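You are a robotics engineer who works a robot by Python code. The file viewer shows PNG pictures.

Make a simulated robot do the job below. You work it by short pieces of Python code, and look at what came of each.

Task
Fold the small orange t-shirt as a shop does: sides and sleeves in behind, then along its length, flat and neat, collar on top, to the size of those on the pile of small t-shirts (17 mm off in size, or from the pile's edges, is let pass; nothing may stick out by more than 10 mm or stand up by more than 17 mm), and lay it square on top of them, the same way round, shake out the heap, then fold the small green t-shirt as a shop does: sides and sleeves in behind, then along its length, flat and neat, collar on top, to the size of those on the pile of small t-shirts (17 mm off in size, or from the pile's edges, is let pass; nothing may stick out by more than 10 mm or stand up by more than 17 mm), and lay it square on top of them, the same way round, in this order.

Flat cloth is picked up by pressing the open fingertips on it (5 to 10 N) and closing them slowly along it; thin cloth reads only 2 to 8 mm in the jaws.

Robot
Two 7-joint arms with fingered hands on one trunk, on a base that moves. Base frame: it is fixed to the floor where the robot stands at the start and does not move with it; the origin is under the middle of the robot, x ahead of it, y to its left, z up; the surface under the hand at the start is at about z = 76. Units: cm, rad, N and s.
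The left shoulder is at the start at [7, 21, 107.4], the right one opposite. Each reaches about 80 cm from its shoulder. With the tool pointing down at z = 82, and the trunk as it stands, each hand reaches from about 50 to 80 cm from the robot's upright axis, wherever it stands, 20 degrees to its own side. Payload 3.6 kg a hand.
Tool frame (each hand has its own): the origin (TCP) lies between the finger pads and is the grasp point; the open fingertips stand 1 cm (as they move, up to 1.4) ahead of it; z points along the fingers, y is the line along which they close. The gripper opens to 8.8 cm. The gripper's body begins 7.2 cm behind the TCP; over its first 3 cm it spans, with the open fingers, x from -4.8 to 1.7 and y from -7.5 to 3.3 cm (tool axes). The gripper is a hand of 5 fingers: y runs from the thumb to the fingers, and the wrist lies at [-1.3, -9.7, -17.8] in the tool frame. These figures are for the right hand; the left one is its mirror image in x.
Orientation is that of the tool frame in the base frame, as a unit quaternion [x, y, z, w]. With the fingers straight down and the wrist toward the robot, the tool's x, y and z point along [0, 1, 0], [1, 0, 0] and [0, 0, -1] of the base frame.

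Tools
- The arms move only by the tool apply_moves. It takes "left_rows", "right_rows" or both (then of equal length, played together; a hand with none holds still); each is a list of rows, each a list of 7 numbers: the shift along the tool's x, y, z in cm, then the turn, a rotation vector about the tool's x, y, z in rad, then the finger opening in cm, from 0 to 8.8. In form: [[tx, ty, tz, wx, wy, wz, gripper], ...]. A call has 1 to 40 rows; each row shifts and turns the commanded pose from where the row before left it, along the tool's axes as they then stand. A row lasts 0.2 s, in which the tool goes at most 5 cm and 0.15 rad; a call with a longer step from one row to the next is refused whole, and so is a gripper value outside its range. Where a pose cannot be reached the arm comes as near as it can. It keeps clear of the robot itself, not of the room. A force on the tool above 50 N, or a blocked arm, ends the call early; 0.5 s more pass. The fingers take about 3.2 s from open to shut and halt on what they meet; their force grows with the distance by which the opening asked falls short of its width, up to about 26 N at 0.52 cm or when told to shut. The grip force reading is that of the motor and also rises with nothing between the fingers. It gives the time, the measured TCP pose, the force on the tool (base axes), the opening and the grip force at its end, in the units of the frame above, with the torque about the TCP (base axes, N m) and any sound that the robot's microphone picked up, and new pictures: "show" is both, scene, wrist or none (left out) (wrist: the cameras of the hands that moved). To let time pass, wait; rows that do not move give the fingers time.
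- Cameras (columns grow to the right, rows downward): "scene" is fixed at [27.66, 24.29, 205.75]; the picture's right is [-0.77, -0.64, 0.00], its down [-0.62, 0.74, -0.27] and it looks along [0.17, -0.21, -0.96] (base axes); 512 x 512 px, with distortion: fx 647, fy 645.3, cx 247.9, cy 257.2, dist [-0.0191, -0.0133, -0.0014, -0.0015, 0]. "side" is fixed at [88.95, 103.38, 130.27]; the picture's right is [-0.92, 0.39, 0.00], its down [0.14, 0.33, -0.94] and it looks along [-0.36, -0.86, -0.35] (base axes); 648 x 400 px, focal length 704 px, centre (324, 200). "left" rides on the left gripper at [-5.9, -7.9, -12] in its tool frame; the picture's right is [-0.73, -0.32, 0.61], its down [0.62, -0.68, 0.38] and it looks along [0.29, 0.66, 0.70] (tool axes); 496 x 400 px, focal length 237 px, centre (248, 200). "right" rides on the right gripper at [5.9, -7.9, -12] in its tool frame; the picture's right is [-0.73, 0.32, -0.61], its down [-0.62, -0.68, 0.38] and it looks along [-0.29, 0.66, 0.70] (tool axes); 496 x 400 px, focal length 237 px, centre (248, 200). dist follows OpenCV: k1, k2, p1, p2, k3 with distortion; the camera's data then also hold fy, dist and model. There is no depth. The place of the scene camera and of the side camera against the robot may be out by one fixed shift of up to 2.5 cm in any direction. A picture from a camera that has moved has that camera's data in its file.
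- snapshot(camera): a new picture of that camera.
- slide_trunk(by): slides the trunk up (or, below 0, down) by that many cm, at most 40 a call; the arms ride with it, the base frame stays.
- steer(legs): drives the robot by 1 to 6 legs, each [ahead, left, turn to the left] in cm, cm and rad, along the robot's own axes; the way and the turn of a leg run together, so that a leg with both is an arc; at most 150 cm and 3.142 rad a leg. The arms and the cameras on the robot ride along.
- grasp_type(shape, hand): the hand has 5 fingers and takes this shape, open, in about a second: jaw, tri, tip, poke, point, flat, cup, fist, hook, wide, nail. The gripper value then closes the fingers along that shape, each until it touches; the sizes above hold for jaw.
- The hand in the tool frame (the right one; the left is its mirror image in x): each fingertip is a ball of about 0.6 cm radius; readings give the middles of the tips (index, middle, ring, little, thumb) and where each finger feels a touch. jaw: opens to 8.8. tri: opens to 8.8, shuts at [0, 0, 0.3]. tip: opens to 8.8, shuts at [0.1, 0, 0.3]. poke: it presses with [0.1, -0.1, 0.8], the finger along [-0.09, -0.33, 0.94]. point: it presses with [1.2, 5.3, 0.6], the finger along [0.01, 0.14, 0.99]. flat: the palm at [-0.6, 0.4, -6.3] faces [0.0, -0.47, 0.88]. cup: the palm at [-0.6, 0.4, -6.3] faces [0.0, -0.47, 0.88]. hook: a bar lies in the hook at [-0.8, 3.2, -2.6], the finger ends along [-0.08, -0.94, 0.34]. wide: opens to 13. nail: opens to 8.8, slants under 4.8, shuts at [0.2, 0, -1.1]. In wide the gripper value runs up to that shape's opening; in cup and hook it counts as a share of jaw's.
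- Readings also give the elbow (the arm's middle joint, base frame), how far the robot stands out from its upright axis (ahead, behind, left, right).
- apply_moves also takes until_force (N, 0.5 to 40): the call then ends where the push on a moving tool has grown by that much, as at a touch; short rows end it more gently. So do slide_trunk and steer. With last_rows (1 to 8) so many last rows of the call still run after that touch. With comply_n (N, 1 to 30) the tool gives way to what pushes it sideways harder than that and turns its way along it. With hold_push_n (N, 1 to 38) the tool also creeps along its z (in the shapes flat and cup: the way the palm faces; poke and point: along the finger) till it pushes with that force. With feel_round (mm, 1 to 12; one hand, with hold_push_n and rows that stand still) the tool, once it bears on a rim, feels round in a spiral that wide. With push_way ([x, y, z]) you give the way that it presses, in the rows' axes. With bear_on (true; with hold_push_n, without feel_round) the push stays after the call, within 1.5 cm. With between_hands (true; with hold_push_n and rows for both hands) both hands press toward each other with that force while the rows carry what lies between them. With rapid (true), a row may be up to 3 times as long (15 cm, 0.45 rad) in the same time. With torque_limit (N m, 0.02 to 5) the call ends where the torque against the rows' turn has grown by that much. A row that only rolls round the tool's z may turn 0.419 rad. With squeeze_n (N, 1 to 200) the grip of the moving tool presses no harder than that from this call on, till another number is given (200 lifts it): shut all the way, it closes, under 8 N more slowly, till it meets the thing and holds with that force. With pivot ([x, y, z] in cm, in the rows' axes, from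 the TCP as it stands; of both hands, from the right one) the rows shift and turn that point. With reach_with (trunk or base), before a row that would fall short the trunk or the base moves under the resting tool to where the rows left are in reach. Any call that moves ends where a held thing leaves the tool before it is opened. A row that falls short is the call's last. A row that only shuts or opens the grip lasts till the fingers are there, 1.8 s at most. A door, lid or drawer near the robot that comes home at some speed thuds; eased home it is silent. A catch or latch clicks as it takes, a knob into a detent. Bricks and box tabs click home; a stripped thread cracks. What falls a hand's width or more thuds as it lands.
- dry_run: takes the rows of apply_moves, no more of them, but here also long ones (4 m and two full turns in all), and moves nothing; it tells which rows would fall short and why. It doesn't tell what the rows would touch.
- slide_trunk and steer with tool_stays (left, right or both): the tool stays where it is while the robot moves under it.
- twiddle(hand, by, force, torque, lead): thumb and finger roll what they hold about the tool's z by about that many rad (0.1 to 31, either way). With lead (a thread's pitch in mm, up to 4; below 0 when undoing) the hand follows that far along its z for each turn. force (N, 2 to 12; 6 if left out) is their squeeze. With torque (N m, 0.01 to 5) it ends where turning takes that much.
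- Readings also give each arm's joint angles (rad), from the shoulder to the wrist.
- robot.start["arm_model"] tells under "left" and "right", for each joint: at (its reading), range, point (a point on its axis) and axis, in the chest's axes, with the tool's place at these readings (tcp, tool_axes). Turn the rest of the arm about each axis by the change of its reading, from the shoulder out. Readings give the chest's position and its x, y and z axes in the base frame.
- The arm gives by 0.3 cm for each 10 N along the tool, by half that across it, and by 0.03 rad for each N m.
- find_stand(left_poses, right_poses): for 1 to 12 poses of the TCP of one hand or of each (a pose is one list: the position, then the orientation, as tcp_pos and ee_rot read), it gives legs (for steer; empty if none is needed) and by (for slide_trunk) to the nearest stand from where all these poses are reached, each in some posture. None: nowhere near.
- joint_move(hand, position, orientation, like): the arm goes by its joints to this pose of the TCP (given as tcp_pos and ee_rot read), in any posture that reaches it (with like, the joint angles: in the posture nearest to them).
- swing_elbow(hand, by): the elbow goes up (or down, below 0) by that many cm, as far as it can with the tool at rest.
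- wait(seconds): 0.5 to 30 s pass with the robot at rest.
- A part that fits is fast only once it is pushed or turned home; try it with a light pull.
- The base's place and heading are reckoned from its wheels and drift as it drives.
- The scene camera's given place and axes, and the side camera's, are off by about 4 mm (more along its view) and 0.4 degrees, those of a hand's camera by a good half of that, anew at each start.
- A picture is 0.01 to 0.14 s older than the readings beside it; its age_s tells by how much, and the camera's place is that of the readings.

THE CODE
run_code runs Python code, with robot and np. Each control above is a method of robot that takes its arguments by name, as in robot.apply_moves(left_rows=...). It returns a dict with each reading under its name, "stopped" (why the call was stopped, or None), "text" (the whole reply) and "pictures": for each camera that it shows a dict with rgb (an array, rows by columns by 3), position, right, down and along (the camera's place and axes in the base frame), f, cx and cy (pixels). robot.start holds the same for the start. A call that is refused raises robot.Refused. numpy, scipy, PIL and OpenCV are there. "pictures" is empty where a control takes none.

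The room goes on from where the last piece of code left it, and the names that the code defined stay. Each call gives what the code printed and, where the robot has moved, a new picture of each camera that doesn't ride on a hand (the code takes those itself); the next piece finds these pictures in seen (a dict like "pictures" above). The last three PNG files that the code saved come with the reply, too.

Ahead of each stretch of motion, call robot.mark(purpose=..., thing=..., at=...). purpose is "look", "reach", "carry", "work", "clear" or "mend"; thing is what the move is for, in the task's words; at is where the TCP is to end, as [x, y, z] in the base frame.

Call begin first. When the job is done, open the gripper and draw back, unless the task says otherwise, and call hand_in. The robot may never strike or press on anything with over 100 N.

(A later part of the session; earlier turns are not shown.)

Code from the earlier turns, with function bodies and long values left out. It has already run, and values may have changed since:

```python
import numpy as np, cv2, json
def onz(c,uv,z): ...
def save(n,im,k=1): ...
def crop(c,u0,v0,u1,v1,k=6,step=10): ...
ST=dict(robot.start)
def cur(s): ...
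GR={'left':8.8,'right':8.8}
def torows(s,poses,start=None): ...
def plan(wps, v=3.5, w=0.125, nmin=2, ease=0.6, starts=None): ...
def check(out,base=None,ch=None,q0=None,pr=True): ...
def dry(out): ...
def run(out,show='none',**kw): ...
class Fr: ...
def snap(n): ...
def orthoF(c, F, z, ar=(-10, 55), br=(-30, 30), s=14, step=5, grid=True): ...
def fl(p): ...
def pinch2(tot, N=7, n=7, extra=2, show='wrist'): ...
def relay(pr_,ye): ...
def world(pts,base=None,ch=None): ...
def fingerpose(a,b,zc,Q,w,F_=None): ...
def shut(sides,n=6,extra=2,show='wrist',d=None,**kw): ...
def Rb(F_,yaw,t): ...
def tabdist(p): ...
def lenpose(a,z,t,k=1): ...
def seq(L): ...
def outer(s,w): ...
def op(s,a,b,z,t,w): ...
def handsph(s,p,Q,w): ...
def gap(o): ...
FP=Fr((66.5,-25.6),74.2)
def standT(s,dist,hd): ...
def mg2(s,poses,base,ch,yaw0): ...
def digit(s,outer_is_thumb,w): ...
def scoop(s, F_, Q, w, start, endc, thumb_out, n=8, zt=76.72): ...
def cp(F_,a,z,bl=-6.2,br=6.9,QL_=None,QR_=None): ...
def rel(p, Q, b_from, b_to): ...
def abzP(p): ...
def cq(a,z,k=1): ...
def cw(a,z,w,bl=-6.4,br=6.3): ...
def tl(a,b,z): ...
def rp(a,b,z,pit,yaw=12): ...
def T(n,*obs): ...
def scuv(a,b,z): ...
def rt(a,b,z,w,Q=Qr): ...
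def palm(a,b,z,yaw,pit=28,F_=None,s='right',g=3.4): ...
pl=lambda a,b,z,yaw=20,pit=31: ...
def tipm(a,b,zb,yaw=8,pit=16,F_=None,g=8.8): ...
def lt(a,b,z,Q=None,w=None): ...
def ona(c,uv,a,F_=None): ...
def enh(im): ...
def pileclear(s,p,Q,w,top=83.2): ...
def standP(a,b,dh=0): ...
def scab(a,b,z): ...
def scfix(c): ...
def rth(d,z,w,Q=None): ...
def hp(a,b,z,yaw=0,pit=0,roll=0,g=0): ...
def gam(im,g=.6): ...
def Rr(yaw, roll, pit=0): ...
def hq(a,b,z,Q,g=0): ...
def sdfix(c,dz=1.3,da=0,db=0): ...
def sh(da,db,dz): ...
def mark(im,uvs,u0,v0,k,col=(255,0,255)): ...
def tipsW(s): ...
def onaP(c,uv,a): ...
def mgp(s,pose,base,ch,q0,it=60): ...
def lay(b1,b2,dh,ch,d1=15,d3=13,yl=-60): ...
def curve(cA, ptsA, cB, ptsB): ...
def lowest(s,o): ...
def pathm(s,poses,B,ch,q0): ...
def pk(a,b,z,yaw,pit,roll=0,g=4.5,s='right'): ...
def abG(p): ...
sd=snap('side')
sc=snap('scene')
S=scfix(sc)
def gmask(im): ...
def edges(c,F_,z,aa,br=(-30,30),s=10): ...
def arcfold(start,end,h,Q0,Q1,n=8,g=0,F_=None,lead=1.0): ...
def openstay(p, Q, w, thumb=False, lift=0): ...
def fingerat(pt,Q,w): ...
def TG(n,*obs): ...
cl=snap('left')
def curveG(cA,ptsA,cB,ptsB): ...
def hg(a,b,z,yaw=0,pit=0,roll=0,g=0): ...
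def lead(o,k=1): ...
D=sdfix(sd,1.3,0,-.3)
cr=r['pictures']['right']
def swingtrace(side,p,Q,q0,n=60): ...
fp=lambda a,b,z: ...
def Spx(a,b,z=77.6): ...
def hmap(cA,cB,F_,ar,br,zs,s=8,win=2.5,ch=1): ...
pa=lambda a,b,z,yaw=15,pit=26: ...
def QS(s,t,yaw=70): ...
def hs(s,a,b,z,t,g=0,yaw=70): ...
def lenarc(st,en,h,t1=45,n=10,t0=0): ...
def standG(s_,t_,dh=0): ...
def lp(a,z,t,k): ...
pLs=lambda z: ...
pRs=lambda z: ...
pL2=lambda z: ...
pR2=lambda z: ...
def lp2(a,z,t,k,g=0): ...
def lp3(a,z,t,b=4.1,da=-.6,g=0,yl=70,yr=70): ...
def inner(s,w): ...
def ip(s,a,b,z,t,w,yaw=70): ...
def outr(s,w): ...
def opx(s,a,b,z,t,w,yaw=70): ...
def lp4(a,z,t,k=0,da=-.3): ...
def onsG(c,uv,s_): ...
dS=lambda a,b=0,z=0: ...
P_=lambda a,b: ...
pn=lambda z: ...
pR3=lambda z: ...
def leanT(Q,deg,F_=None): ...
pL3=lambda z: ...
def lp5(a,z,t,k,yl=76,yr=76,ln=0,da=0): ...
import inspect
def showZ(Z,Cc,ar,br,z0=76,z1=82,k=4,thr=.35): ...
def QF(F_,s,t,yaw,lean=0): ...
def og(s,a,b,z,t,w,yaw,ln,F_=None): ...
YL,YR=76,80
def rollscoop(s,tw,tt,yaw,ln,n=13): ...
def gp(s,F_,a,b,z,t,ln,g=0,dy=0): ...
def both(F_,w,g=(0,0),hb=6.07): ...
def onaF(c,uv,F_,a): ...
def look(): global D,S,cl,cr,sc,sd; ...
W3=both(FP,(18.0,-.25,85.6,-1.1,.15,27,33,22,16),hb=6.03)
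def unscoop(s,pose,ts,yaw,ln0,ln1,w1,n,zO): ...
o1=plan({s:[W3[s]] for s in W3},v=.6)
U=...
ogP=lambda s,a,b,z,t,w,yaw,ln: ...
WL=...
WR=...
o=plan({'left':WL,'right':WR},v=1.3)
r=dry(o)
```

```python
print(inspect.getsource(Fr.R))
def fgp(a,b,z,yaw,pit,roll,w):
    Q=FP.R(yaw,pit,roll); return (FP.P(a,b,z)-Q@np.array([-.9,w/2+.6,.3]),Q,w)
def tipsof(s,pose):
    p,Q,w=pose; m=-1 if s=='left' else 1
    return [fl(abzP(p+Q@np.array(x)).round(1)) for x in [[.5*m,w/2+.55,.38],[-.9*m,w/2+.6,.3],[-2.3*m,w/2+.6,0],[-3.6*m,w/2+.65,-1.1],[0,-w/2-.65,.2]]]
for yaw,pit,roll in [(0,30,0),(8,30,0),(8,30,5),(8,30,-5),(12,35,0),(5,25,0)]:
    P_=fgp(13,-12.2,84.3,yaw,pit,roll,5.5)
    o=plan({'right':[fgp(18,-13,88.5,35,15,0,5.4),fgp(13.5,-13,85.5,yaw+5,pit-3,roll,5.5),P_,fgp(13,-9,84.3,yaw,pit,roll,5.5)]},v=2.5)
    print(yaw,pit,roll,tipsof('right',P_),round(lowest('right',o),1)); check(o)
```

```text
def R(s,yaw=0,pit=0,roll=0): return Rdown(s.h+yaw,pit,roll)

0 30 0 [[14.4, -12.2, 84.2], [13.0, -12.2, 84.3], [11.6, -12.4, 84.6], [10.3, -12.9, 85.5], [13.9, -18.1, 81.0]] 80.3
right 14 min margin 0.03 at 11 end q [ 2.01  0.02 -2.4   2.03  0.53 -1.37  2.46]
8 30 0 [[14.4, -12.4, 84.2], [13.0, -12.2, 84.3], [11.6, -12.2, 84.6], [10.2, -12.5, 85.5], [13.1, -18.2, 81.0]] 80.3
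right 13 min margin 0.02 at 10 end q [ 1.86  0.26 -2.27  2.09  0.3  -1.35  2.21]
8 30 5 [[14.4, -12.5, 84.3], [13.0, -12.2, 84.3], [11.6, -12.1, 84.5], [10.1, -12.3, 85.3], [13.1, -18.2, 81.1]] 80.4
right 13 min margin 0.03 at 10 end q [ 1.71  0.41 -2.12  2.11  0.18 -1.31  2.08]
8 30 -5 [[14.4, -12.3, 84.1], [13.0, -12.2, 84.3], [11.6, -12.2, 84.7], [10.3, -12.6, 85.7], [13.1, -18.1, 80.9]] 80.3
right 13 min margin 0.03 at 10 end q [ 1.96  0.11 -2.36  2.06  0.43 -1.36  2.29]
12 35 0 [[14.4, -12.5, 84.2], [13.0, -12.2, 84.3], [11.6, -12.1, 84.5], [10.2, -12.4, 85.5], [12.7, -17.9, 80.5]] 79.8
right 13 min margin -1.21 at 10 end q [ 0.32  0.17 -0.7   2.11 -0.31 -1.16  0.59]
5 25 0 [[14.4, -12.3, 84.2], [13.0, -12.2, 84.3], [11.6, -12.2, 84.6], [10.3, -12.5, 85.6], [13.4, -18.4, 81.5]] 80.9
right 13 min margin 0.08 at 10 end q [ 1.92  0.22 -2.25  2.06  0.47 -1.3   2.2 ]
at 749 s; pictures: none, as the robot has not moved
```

```python
for yaw,pit,roll,w in [(5,10,0,7),(12,10,0,7),(12,15,0,7),(12,20,0,7),(18,15,0,7),(18,20,-5,7),(12,15,-8,7),(12,20,0,4),(12,15,0,4)]:
    P_=fgp(13,-11.8,84.3,yaw,pit,roll,w)
    o=plan({'right':[fgp(18,-12.5,88.5,38,8,0,5.4),fgp(13.5,-12.3,85.5,yaw+5,pit-2,roll,w),P_,fgp(13,-9,84.3,yaw,pit,roll,w)]},v=2.5)
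    print(yaw,pit,roll,w,tipsof('right',P_),round(lowest('right',o),1)); check(o)
```

```text
5 10 0 7 [[14.4, -12.0, 84.2], [13.0, -11.8, 84.3], [11.6, -11.7, 84.6], [10.3, -11.8, 85.7], [13.2, -20.0, 83.0]] 82.3
right 13 min margin 0.21 at 10 end q [ 1.9   0.32 -2.09  2.    0.81 -1.17  1.88]
12 10 0 7 [[14.4, -12.1, 84.2], [13.0, -11.8, 84.3], [11.6, -11.6, 84.6], [10.3, -11.4, 85.7], [12.2, -20.0, 83.0]] 82.3
right 12 min margin 0.24 at 9 end q [ 1.81  0.43 -2.    2.02  0.74 -1.13  1.71]
12 15 0 7 [[14.4, -12.1, 84.2], [13.0, -11.8, 84.3], [11.6, -11.6, 84.6], [10.3, -11.5, 85.7], [12.2, -19.8, 82.3]] 81.6
right 12 min margin 0.20 at 9 end q [ 1.8   0.43 -2.04  2.06  0.59 -1.17  1.8 ]
12 20 0 7 [[14.4, -12.1, 84.2], [13.0, -11.8, 84.3], [11.6, -11.6, 84.6], [10.3, -11.7, 85.6], [12.3, -19.6, 81.6]] 80.9
right 12 min margin 0.15 at 9 end q [ 1.79  0.42 -2.08  2.1   0.45 -1.21  1.9 ]
18 15 0 7 [[14.3, -12.3, 84.2], [13.0, -11.8, 84.3], [11.6, -11.4, 84.6], [10.3, -11.3, 85.7], [11.4, -19.7, 82.3]] 81.6
right 12 min margin 0.24 at 9 end q [ 1.69  0.53 -1.92  2.08  0.55 -1.11  1.61]
18 20 -5 7 [[14.3, -12.2, 84.1], [13.0, -11.8, 84.3], [11.7, -11.5, 84.7], [10.4, -11.5, 85.8], [11.5, -19.5, 81.5]] 80.8
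right 12 min margin 0.16 at 9 end q [ 1.76  0.44 -2.06  2.1   0.43 -1.2   1.76]
12 15 -8 7 [[14.3, -12.1, 84.0], [13.0, -11.8, 84.3], [11.7, -11.6, 84.8], [10.5, -11.7, 86.0], [12.2, -19.8, 82.1]] 81.5
right 12 min margin 0.17 at 9 end q [ 1.92  0.27 -2.16  2.03  0.69 -1.22  1.87]
12 20 0 4 [[14.4, -12.1, 84.2], [13.0, -11.8, 84.3], [11.6, -11.6, 84.6], [10.3, -11.7, 85.6], [12.8, -16.8, 82.6]] 81.9
right 12 min margin 0.17 at 9 end q [ 1.77  0.42 -2.04  2.05  0.47 -1.19  1.84]
12 15 0 4 [[14.4, -12.1, 84.2], [13.0, -11.8, 84.3], [11.6, -11.6, 84.6], [10.3, -11.5, 85.7], [12.8, -17.0, 83.0]] 82.4
right 12 min margin 0.22 at 9 end q [ 1.78  0.43 -2.    2.01  0.61 -1.15  1.75]
at 749 s; pictures: none, as the robot has not moved
```

```python
TK=lambda a,b,z: fgp(a,b,z,8,14,5,7)
o=plan({'right':[fgp(18,-12.3,89,38,8,2,6),fgp(13.8,-12.3,86,13,13,5,7),TK(13.3,-11.8,84.4)]},v=2.5)
oo={'right':o['right'],'left':[(*cur('left'),GR['left'])]*len(o['right'])}
print(gap(oo).round(1),[round(pileclear('right',*x,top=87),1) for x in o['right']]); r=dry(o)
if 'short' not in r['text'][:80] and gap(oo).min()>1.2:
    robot.mark(purpose='reach',thing='small green t-shirt (near sleeve)',at=fl(o['right'][-1][0]))
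    run(o); look()
    print([fl(abzP(x).round(2)) for x in tipsW('right')])
    save('a.png',np.hstack([orthoF(cr,FP,85,(-9,26),(-14,17),20),orthoF(S,FP,85,(-9,26),(-14,17),20)])); save('b.png',np.hstack([cl['rgb'],cr['rgb']]),2); save('c.png',crop(sd,95,160,265,290,6))
```

```text
[10.3 11.4 12.8 14.3 15.7 17.  18.1 18.9 19.5 19.8 20. ] [np.float64(2.9), np.float64(2.6), np.float64(2.5), np.float64(2.1), np.float64(2.0), np.float64(1.9), np.float64(1.9), np.float64(1.9), np.float64(2.0), np.float64(1.6), np.float64(1.2)]
every row is in reach
right fingertips at the last pose, as now bent (base frame): [[58.0, -8.1, 84.3], [57.8, -9.5, 84.1], [57.7, -10.9, 84.3], [57.5, -12.3, 85.3], [51.8, -7.8, 82.7]]
t=751.9 stopped=None base=[7.81, 5.1, -0.277] chest=[8.28, 5.01, 104.86]
  left [80.67, 1.12, 92.52] F [-0.2, -1.2, 0.3] w 5.51 gf 0.0 q [ 1.45  0.43 -1.05  0.68  1.92 -1.22 -1.35]
  right [54.78, -8.3, 83.76] F [-0.4, 0.2, 0.1] w 7.07 gf 0.1 q [ 1.71  0.47 -1.93  2.16  0.56 -1.28  1.85]
[[14.57, -12.02, 84.46], [13.07, -11.89, 84.37], [11.73, -11.69, 84.39], [10.32, -11.73, 85.64], [12.91, -19.89, 82.53]]
at 752 s; pictures: scene, side, a.png, b.png, c.png
```

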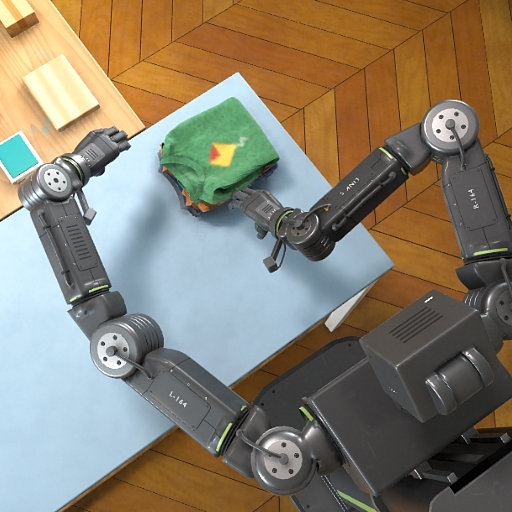

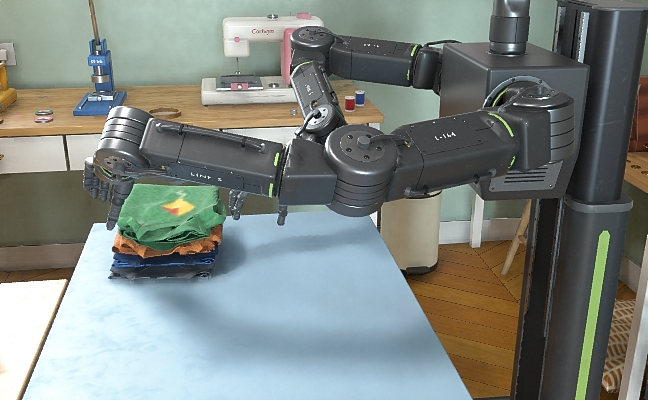

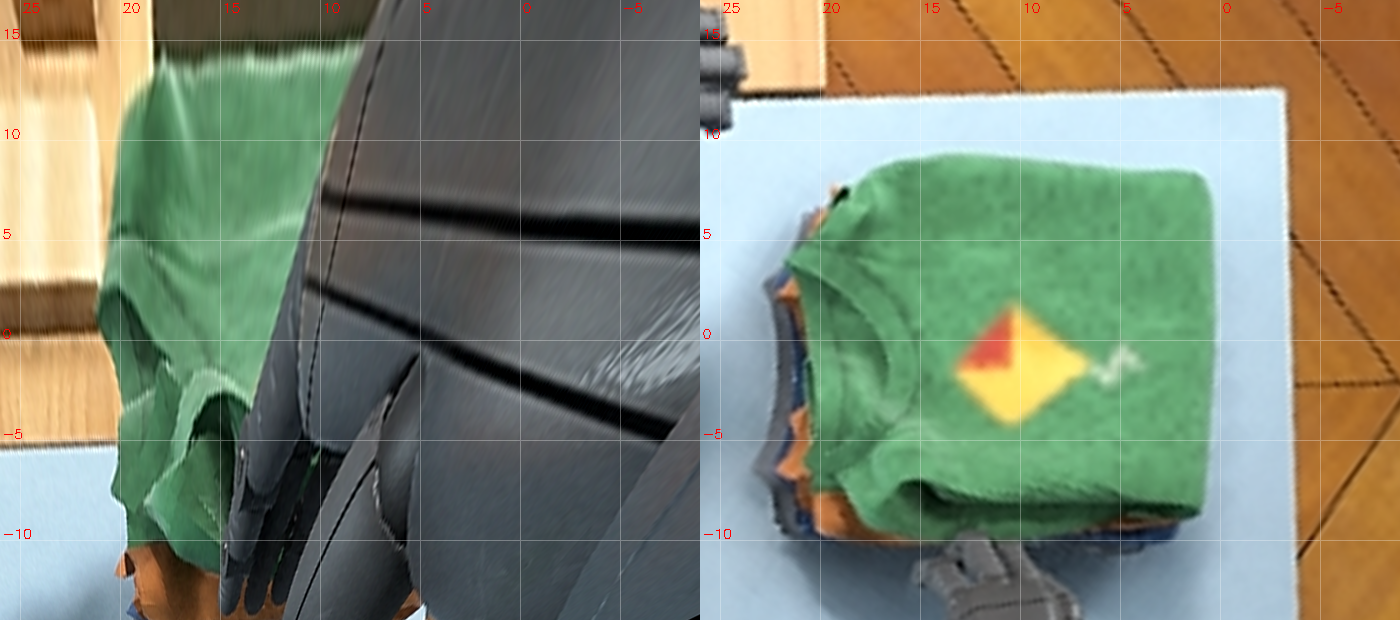

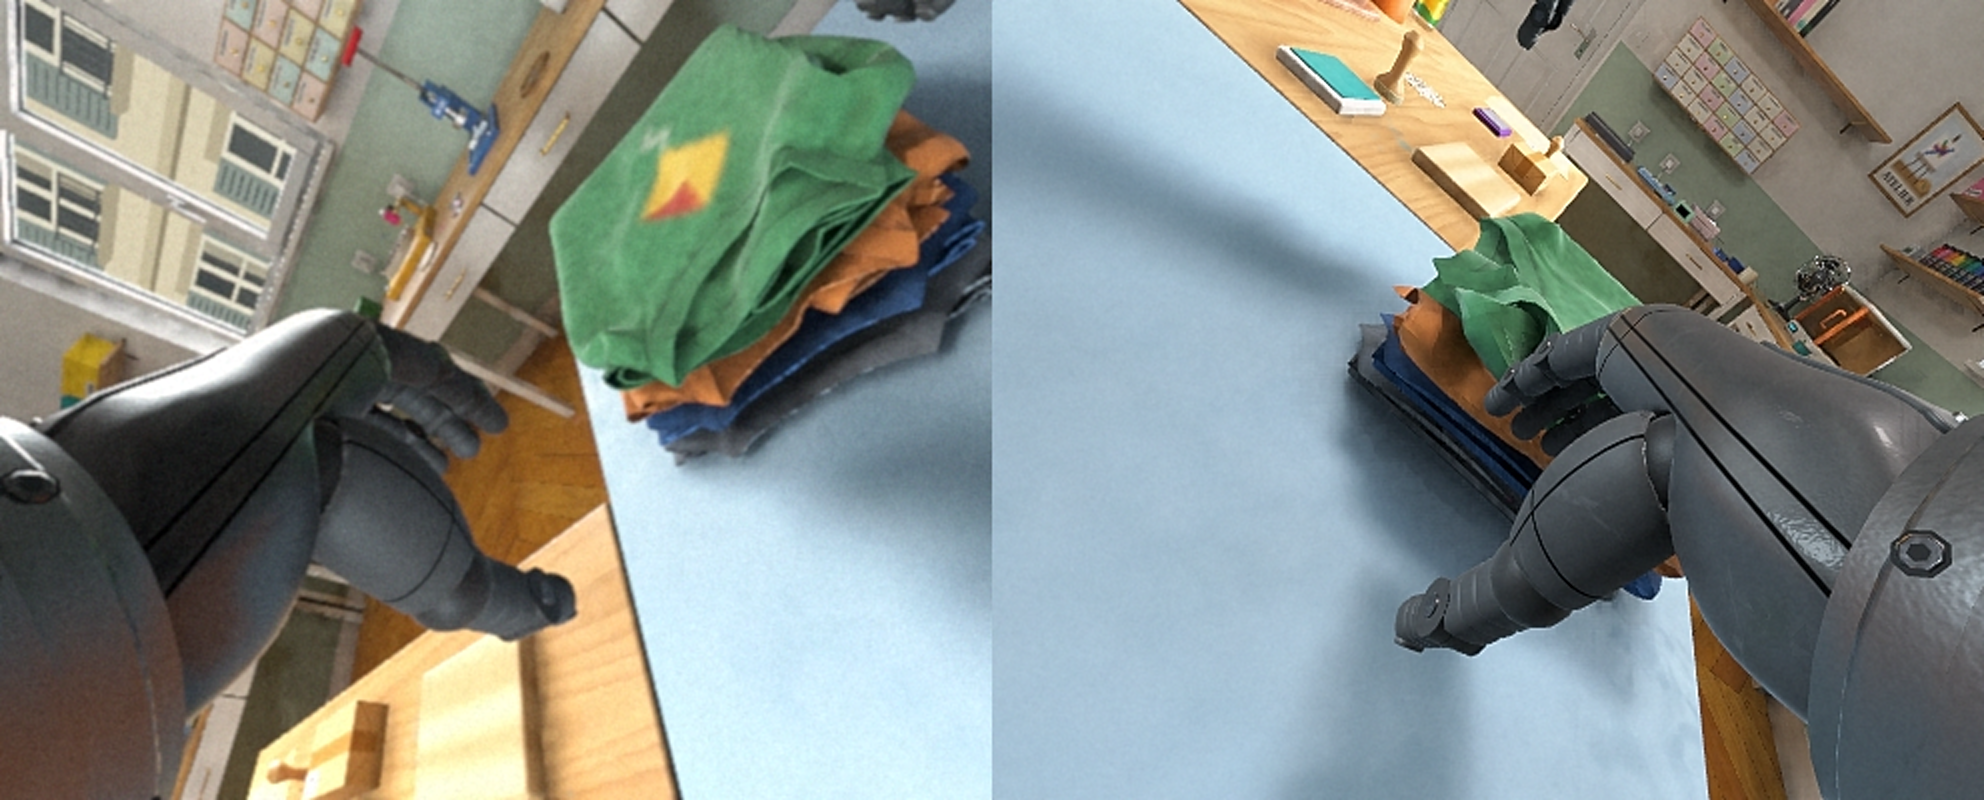

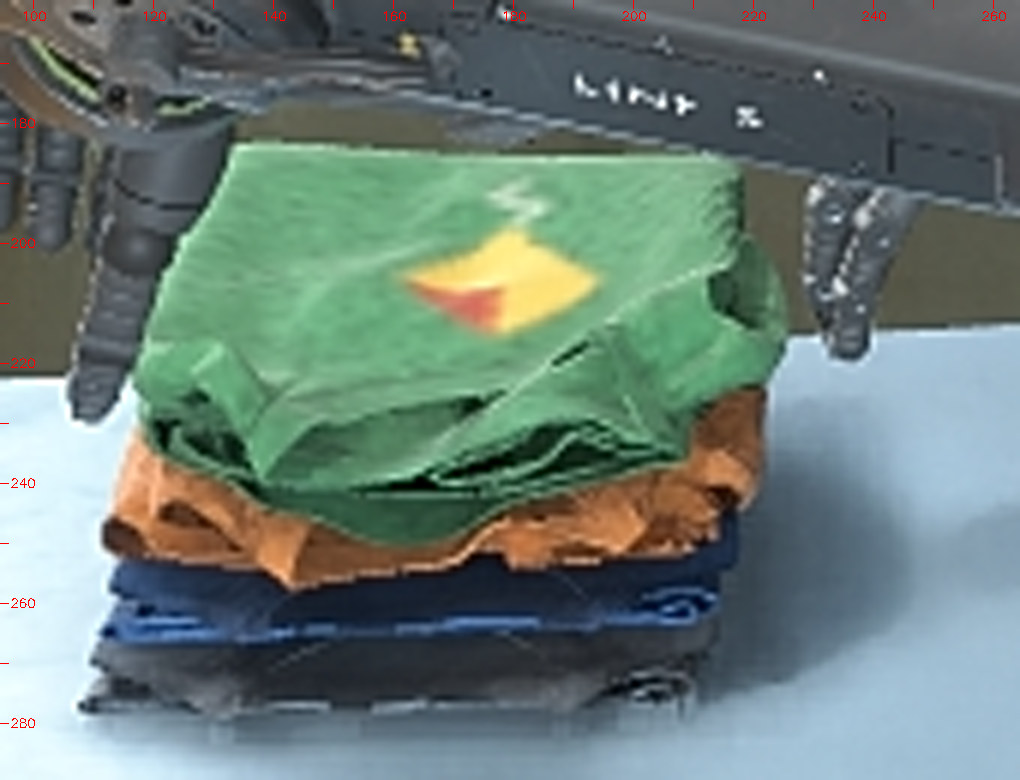

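```python
Sp,Dp,clp=S,D,cl
o=plan({'right':[TK(13.3,-10.9,84.25),TK(13.3,-8.75,84.3)]},v=.5); r=dry(o)
if 'short' not in r['text'][:80]:
    robot.mark(purpose='work',thing='small green t-shirt (tuck the near sleeve in)',at=fl(o['right'][-1][0]))
    run(o); look()
    print([fl(abzP(x).round(2)) for x in tipsW('right')])
    save('a.png',np.hstack([orthoF(Sp,FP,85,(-4,26),(-14,13),24),orthoF(S,FP,85,(-4,26),(-14,13),24)])); save('b.png',np.hstack([crop(cl,265,0,496,240,4),crop(cr,170,80,370,320,4)])); save('c.png',crop(sd,95,160,265,290,6))
```

```text
every row is in reach
right fingertips at the last pose, as now bent (base frame): [[61.9, -9.0, 84.4], [61.6, -10.5, 84.3], [61.5, -11.8, 84.4], [61.1, -13.2, 85.5], [54.0, -8.4, 82.4]]
t=754.1 stopped=None base=[7.81, 5.1, -0.277] chest=[8.29, 5.01, 104.85]
  left [80.67, 1.12, 92.52] F [-0.1, -0.9, 0.3] w 5.51 gf 0.0 q [ 1.45  0.43 -1.05  0.68  1.92 -1.22 -1.35]
  right [57.79, -9.01, 83.71] F [0.0, 0.3, -0.1] w 7.07 gf 0.1 q [ 1.7   0.46 -1.92  2.05  0.59 -1.21  1.79]
[[14.68, -8.93, 84.4], [13.19, -8.8, 84.31], [11.84, -8.61, 84.33], [10.43, -8.65, 85.57], [13.06, -16.81, 82.5]]
at 757 s; pictures: scene, side, a.png, b.png, c.png
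```

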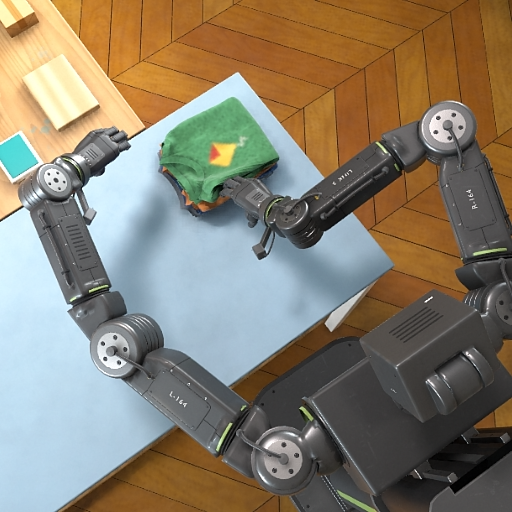

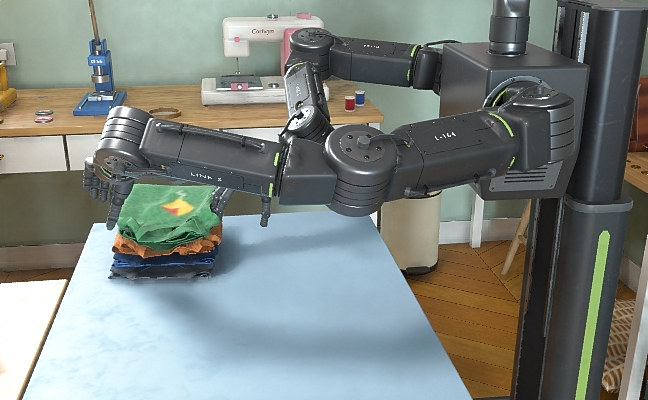

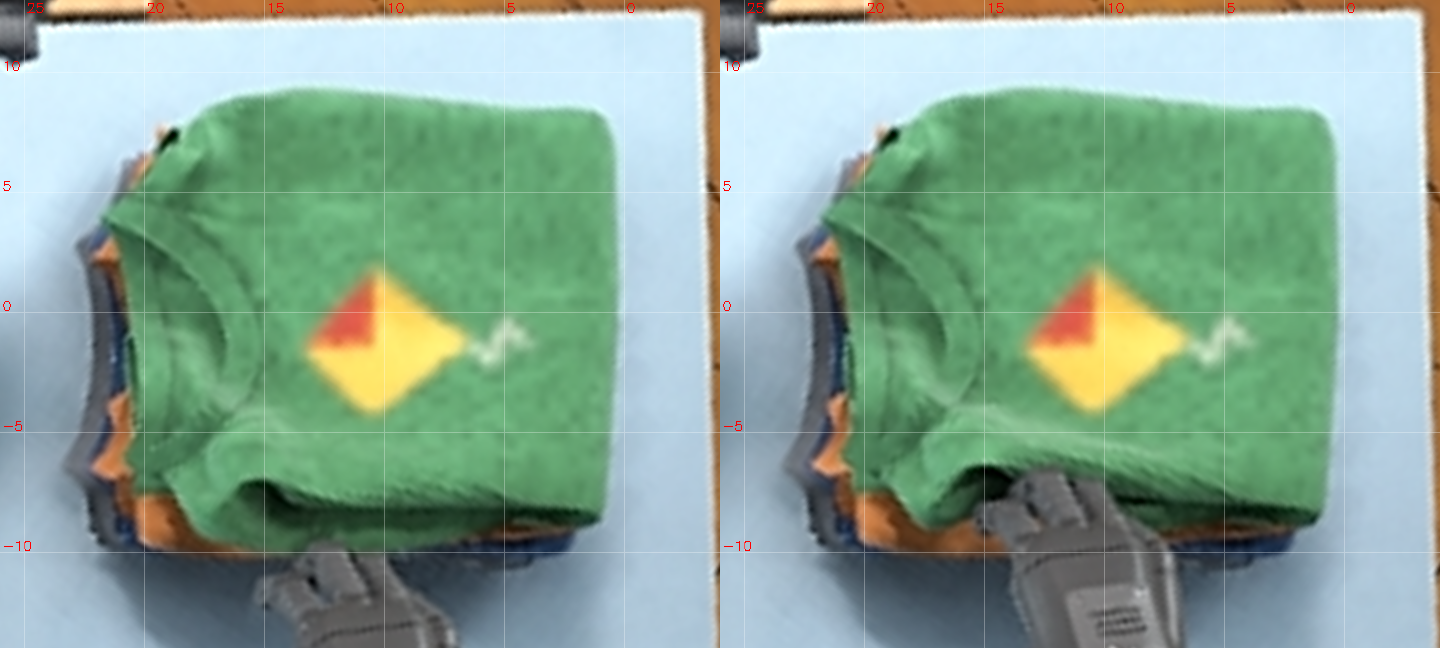

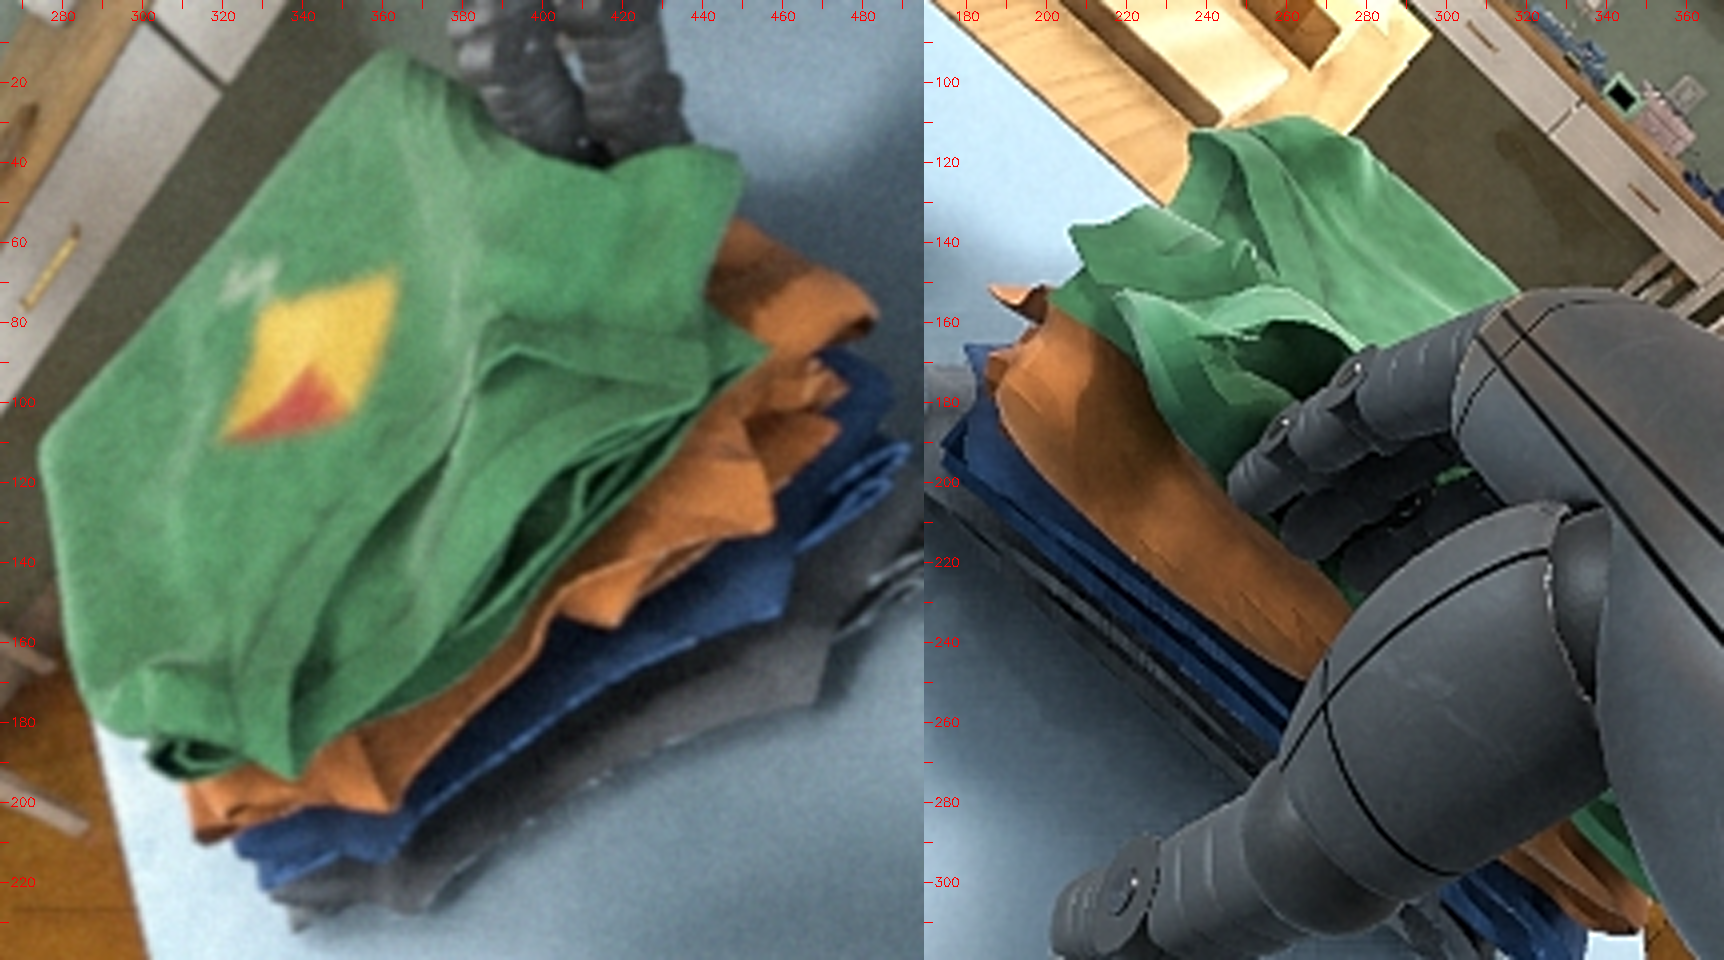

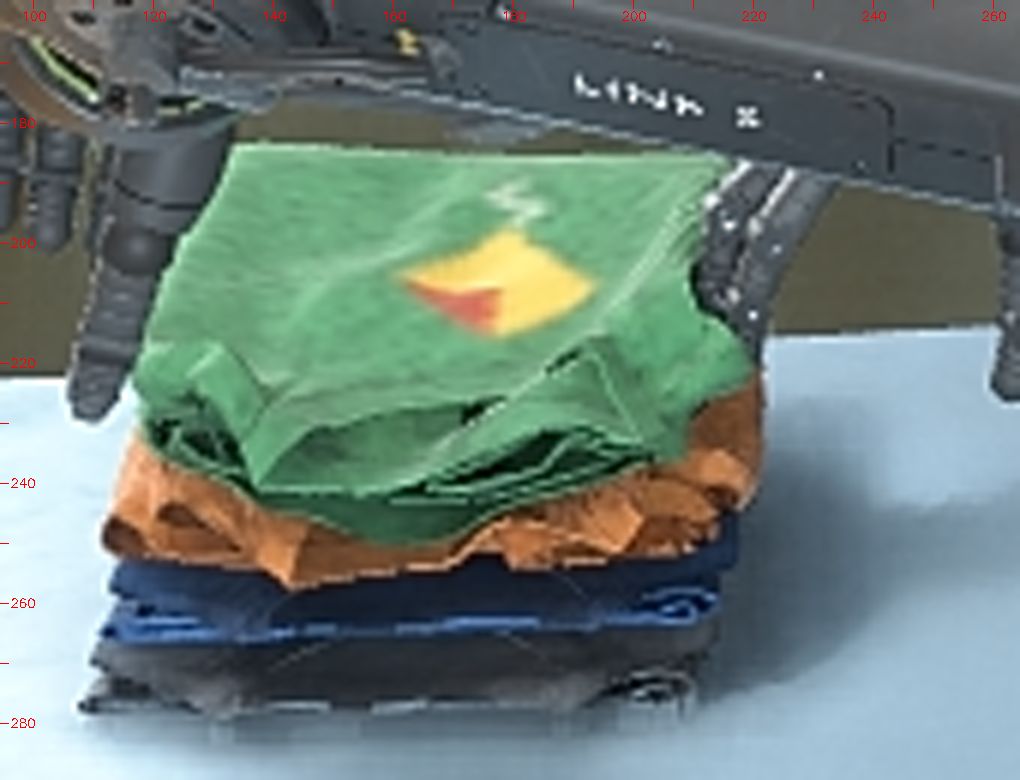

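```python
o=plan({'right':[TK(13.3,-10.6,84.5),TK(13.3,-12.2,87),fgp(13.3,-12.6,90,10,14,5,7)]},v=1.3); r=dry(o)
if 'short' not in r['text'][:80]:
    robot.mark(purpose='clear',thing='small green t-shirt',at=fl(o['right'][-1][0]))
    run(o); look()
    save('a.png',np.hstack([orthoF(Sp,FP,85,(-4,26),(-14,13),24),orthoF(S,FP,85,(-4,26),(-14,13),24)])); save('b.png',np.hstack([crop(cl,265,0,496,240,4),crop(cr,150,120,370,360,4)])); save('c.png',crop(sd,95,160,265,290,6))
```

```text
every row is in reach
right fingertips at the last pose, as now bent (base frame): [[58.1, -8.0, 90.1], [57.9, -9.4, 89.9], [57.8, -10.8, 90.0], [57.4, -12.1, 91.2], [50.2, -7.7, 88.0]]
t=763.9 stopped=None base=[7.81, 5.1, -0.277] chest=[8.28, 5.01, 104.75]
  left [80.67, 1.12, 92.52] F [-0.3, -0.8, 0.3] w 5.51 gf 0.1 q [ 1.45  0.43 -1.05  0.67  1.92 -1.22 -1.35]
  right [54.07, -8.13, 89.34] F [0.0, 0.2, 0.0] w 7.07 gf 0.0 q [ 1.89  0.49 -1.91  2.22  0.74 -1.24  1.82]
at 764 s; pictures: scene, side, a.png, b.png, c.png
```

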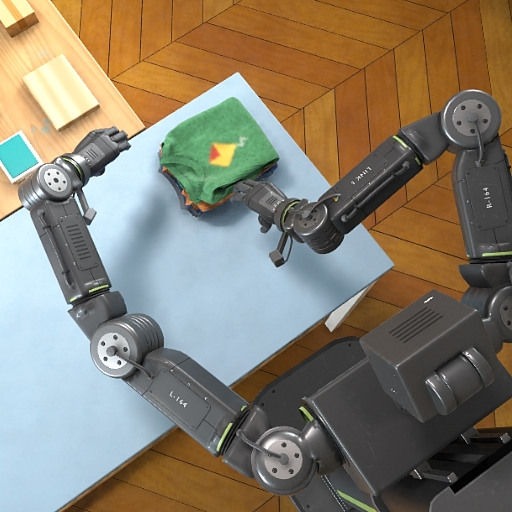

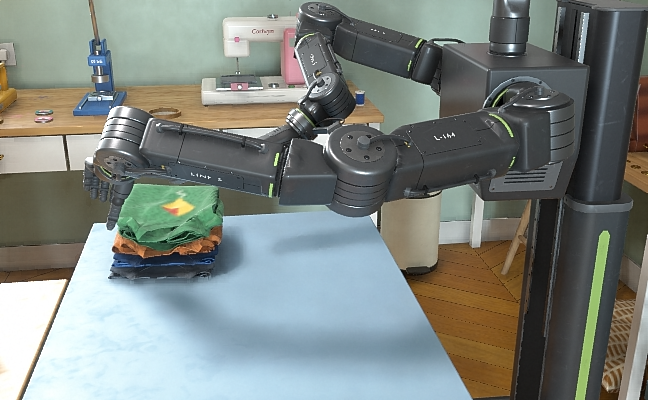

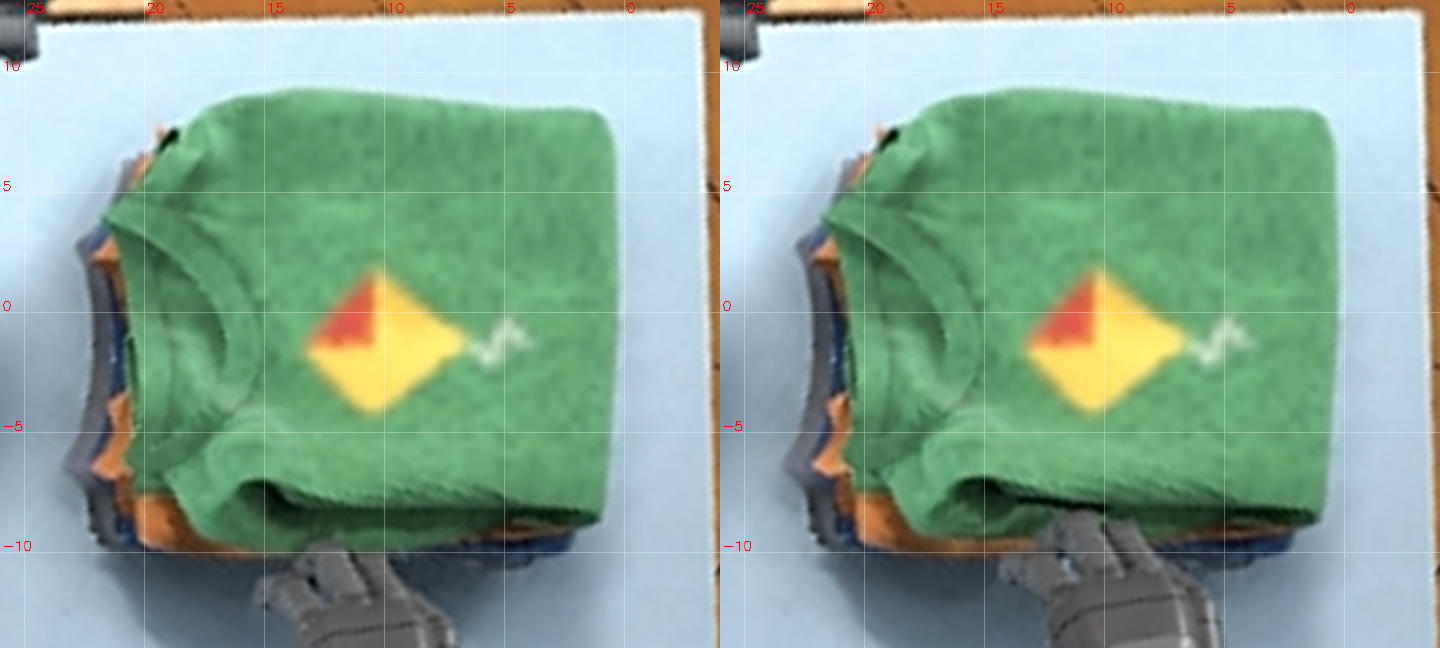

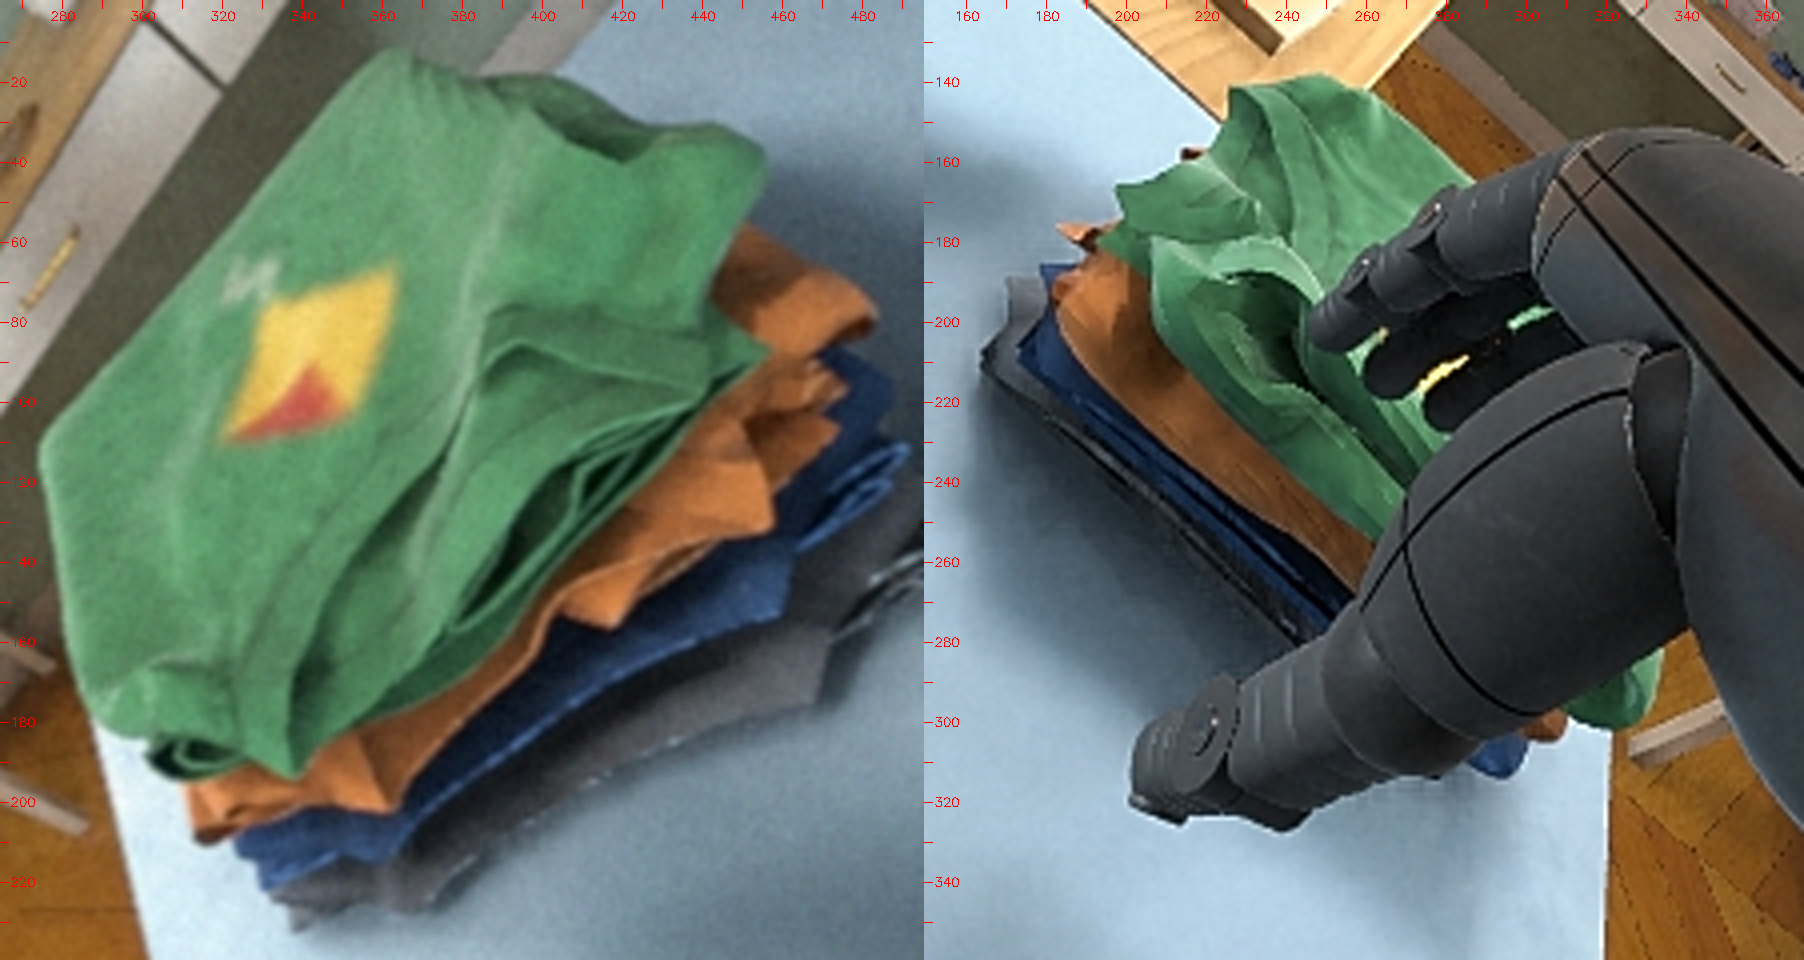

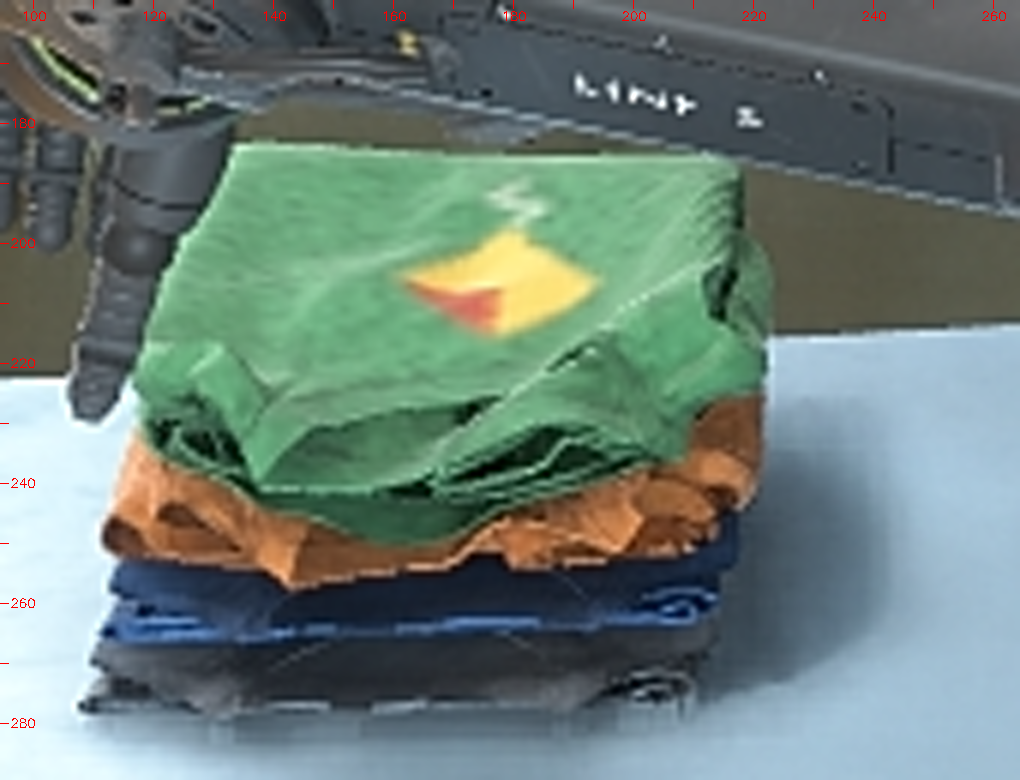

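```python
def avgsnap(cam,n=6):
    cs=[snap(cam) for _ in range(n)]; c=dict(cs[0]); c['rgb']=np.mean([x['rgb'].astype(float) for x in cs],0).round().astype(np.uint8); return c
def look2(n=5):
    global sc,sd,cl,cr,S,D
    sc=avgsnap('scene',n); sd=avgsnap('side',n); cl=avgsnap('left',n); cr=avgsnap('right',n); S=scfix(sc); D=sdfix(sd,1.1,0,.3)
look2()
zs=np.arange(82.5,88.1,.2)
Z1,C1=hmap(cl,S,FP,(-2,24),(-12,12),zs,win=3.5); Z2,C2=hmap(cl,D,FP,(-2,24),(-12,12),zs,win=3.5); Z3,C3=hmap(S,D,FP,(-2,24),(-12,12),zs,win=3.5)
save('a.png',np.hstack([showZ(Z1,C1,(-2,24),(-12,12),83,88,4,.3),showZ(Z3,C3,(-2,24),(-12,12),83,88,4,.3)]))
for n,uv in [('fold far',(134,184)),('fold mid',(175,185)),('fold near',(213,185.7))]: print(n,[fl(onaF(D,uv,FP,a).round(1)) for a in (1,2,3)])
T('print c',(cl,(344,90)),(S,(222.5,155.5)),(D,(178,208)))
save('b.png',crop(sd,105,170,235,285,9)); save('c.png',crop(sc,150,85,295,225,7))
```

```text
fold far [[1.0, 7.0, 87.0], [2.0, 6.8, 87.3], [3.0, 6.7, 87.7]]
fold mid [[1.0, -0.6, 86.4], [2.0, -0.7, 86.8], [3.0, -0.8, 87.1]]
fold near [[1.0, -7.7, 86.0], [2.0, -7.8, 86.3], [3.0, -7.8, 86.7]]
print c [10.18 -1.63 84.99] [0.26 0.13 0.23]
at 764 s; pictures: a.png, b.png, c.png
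```

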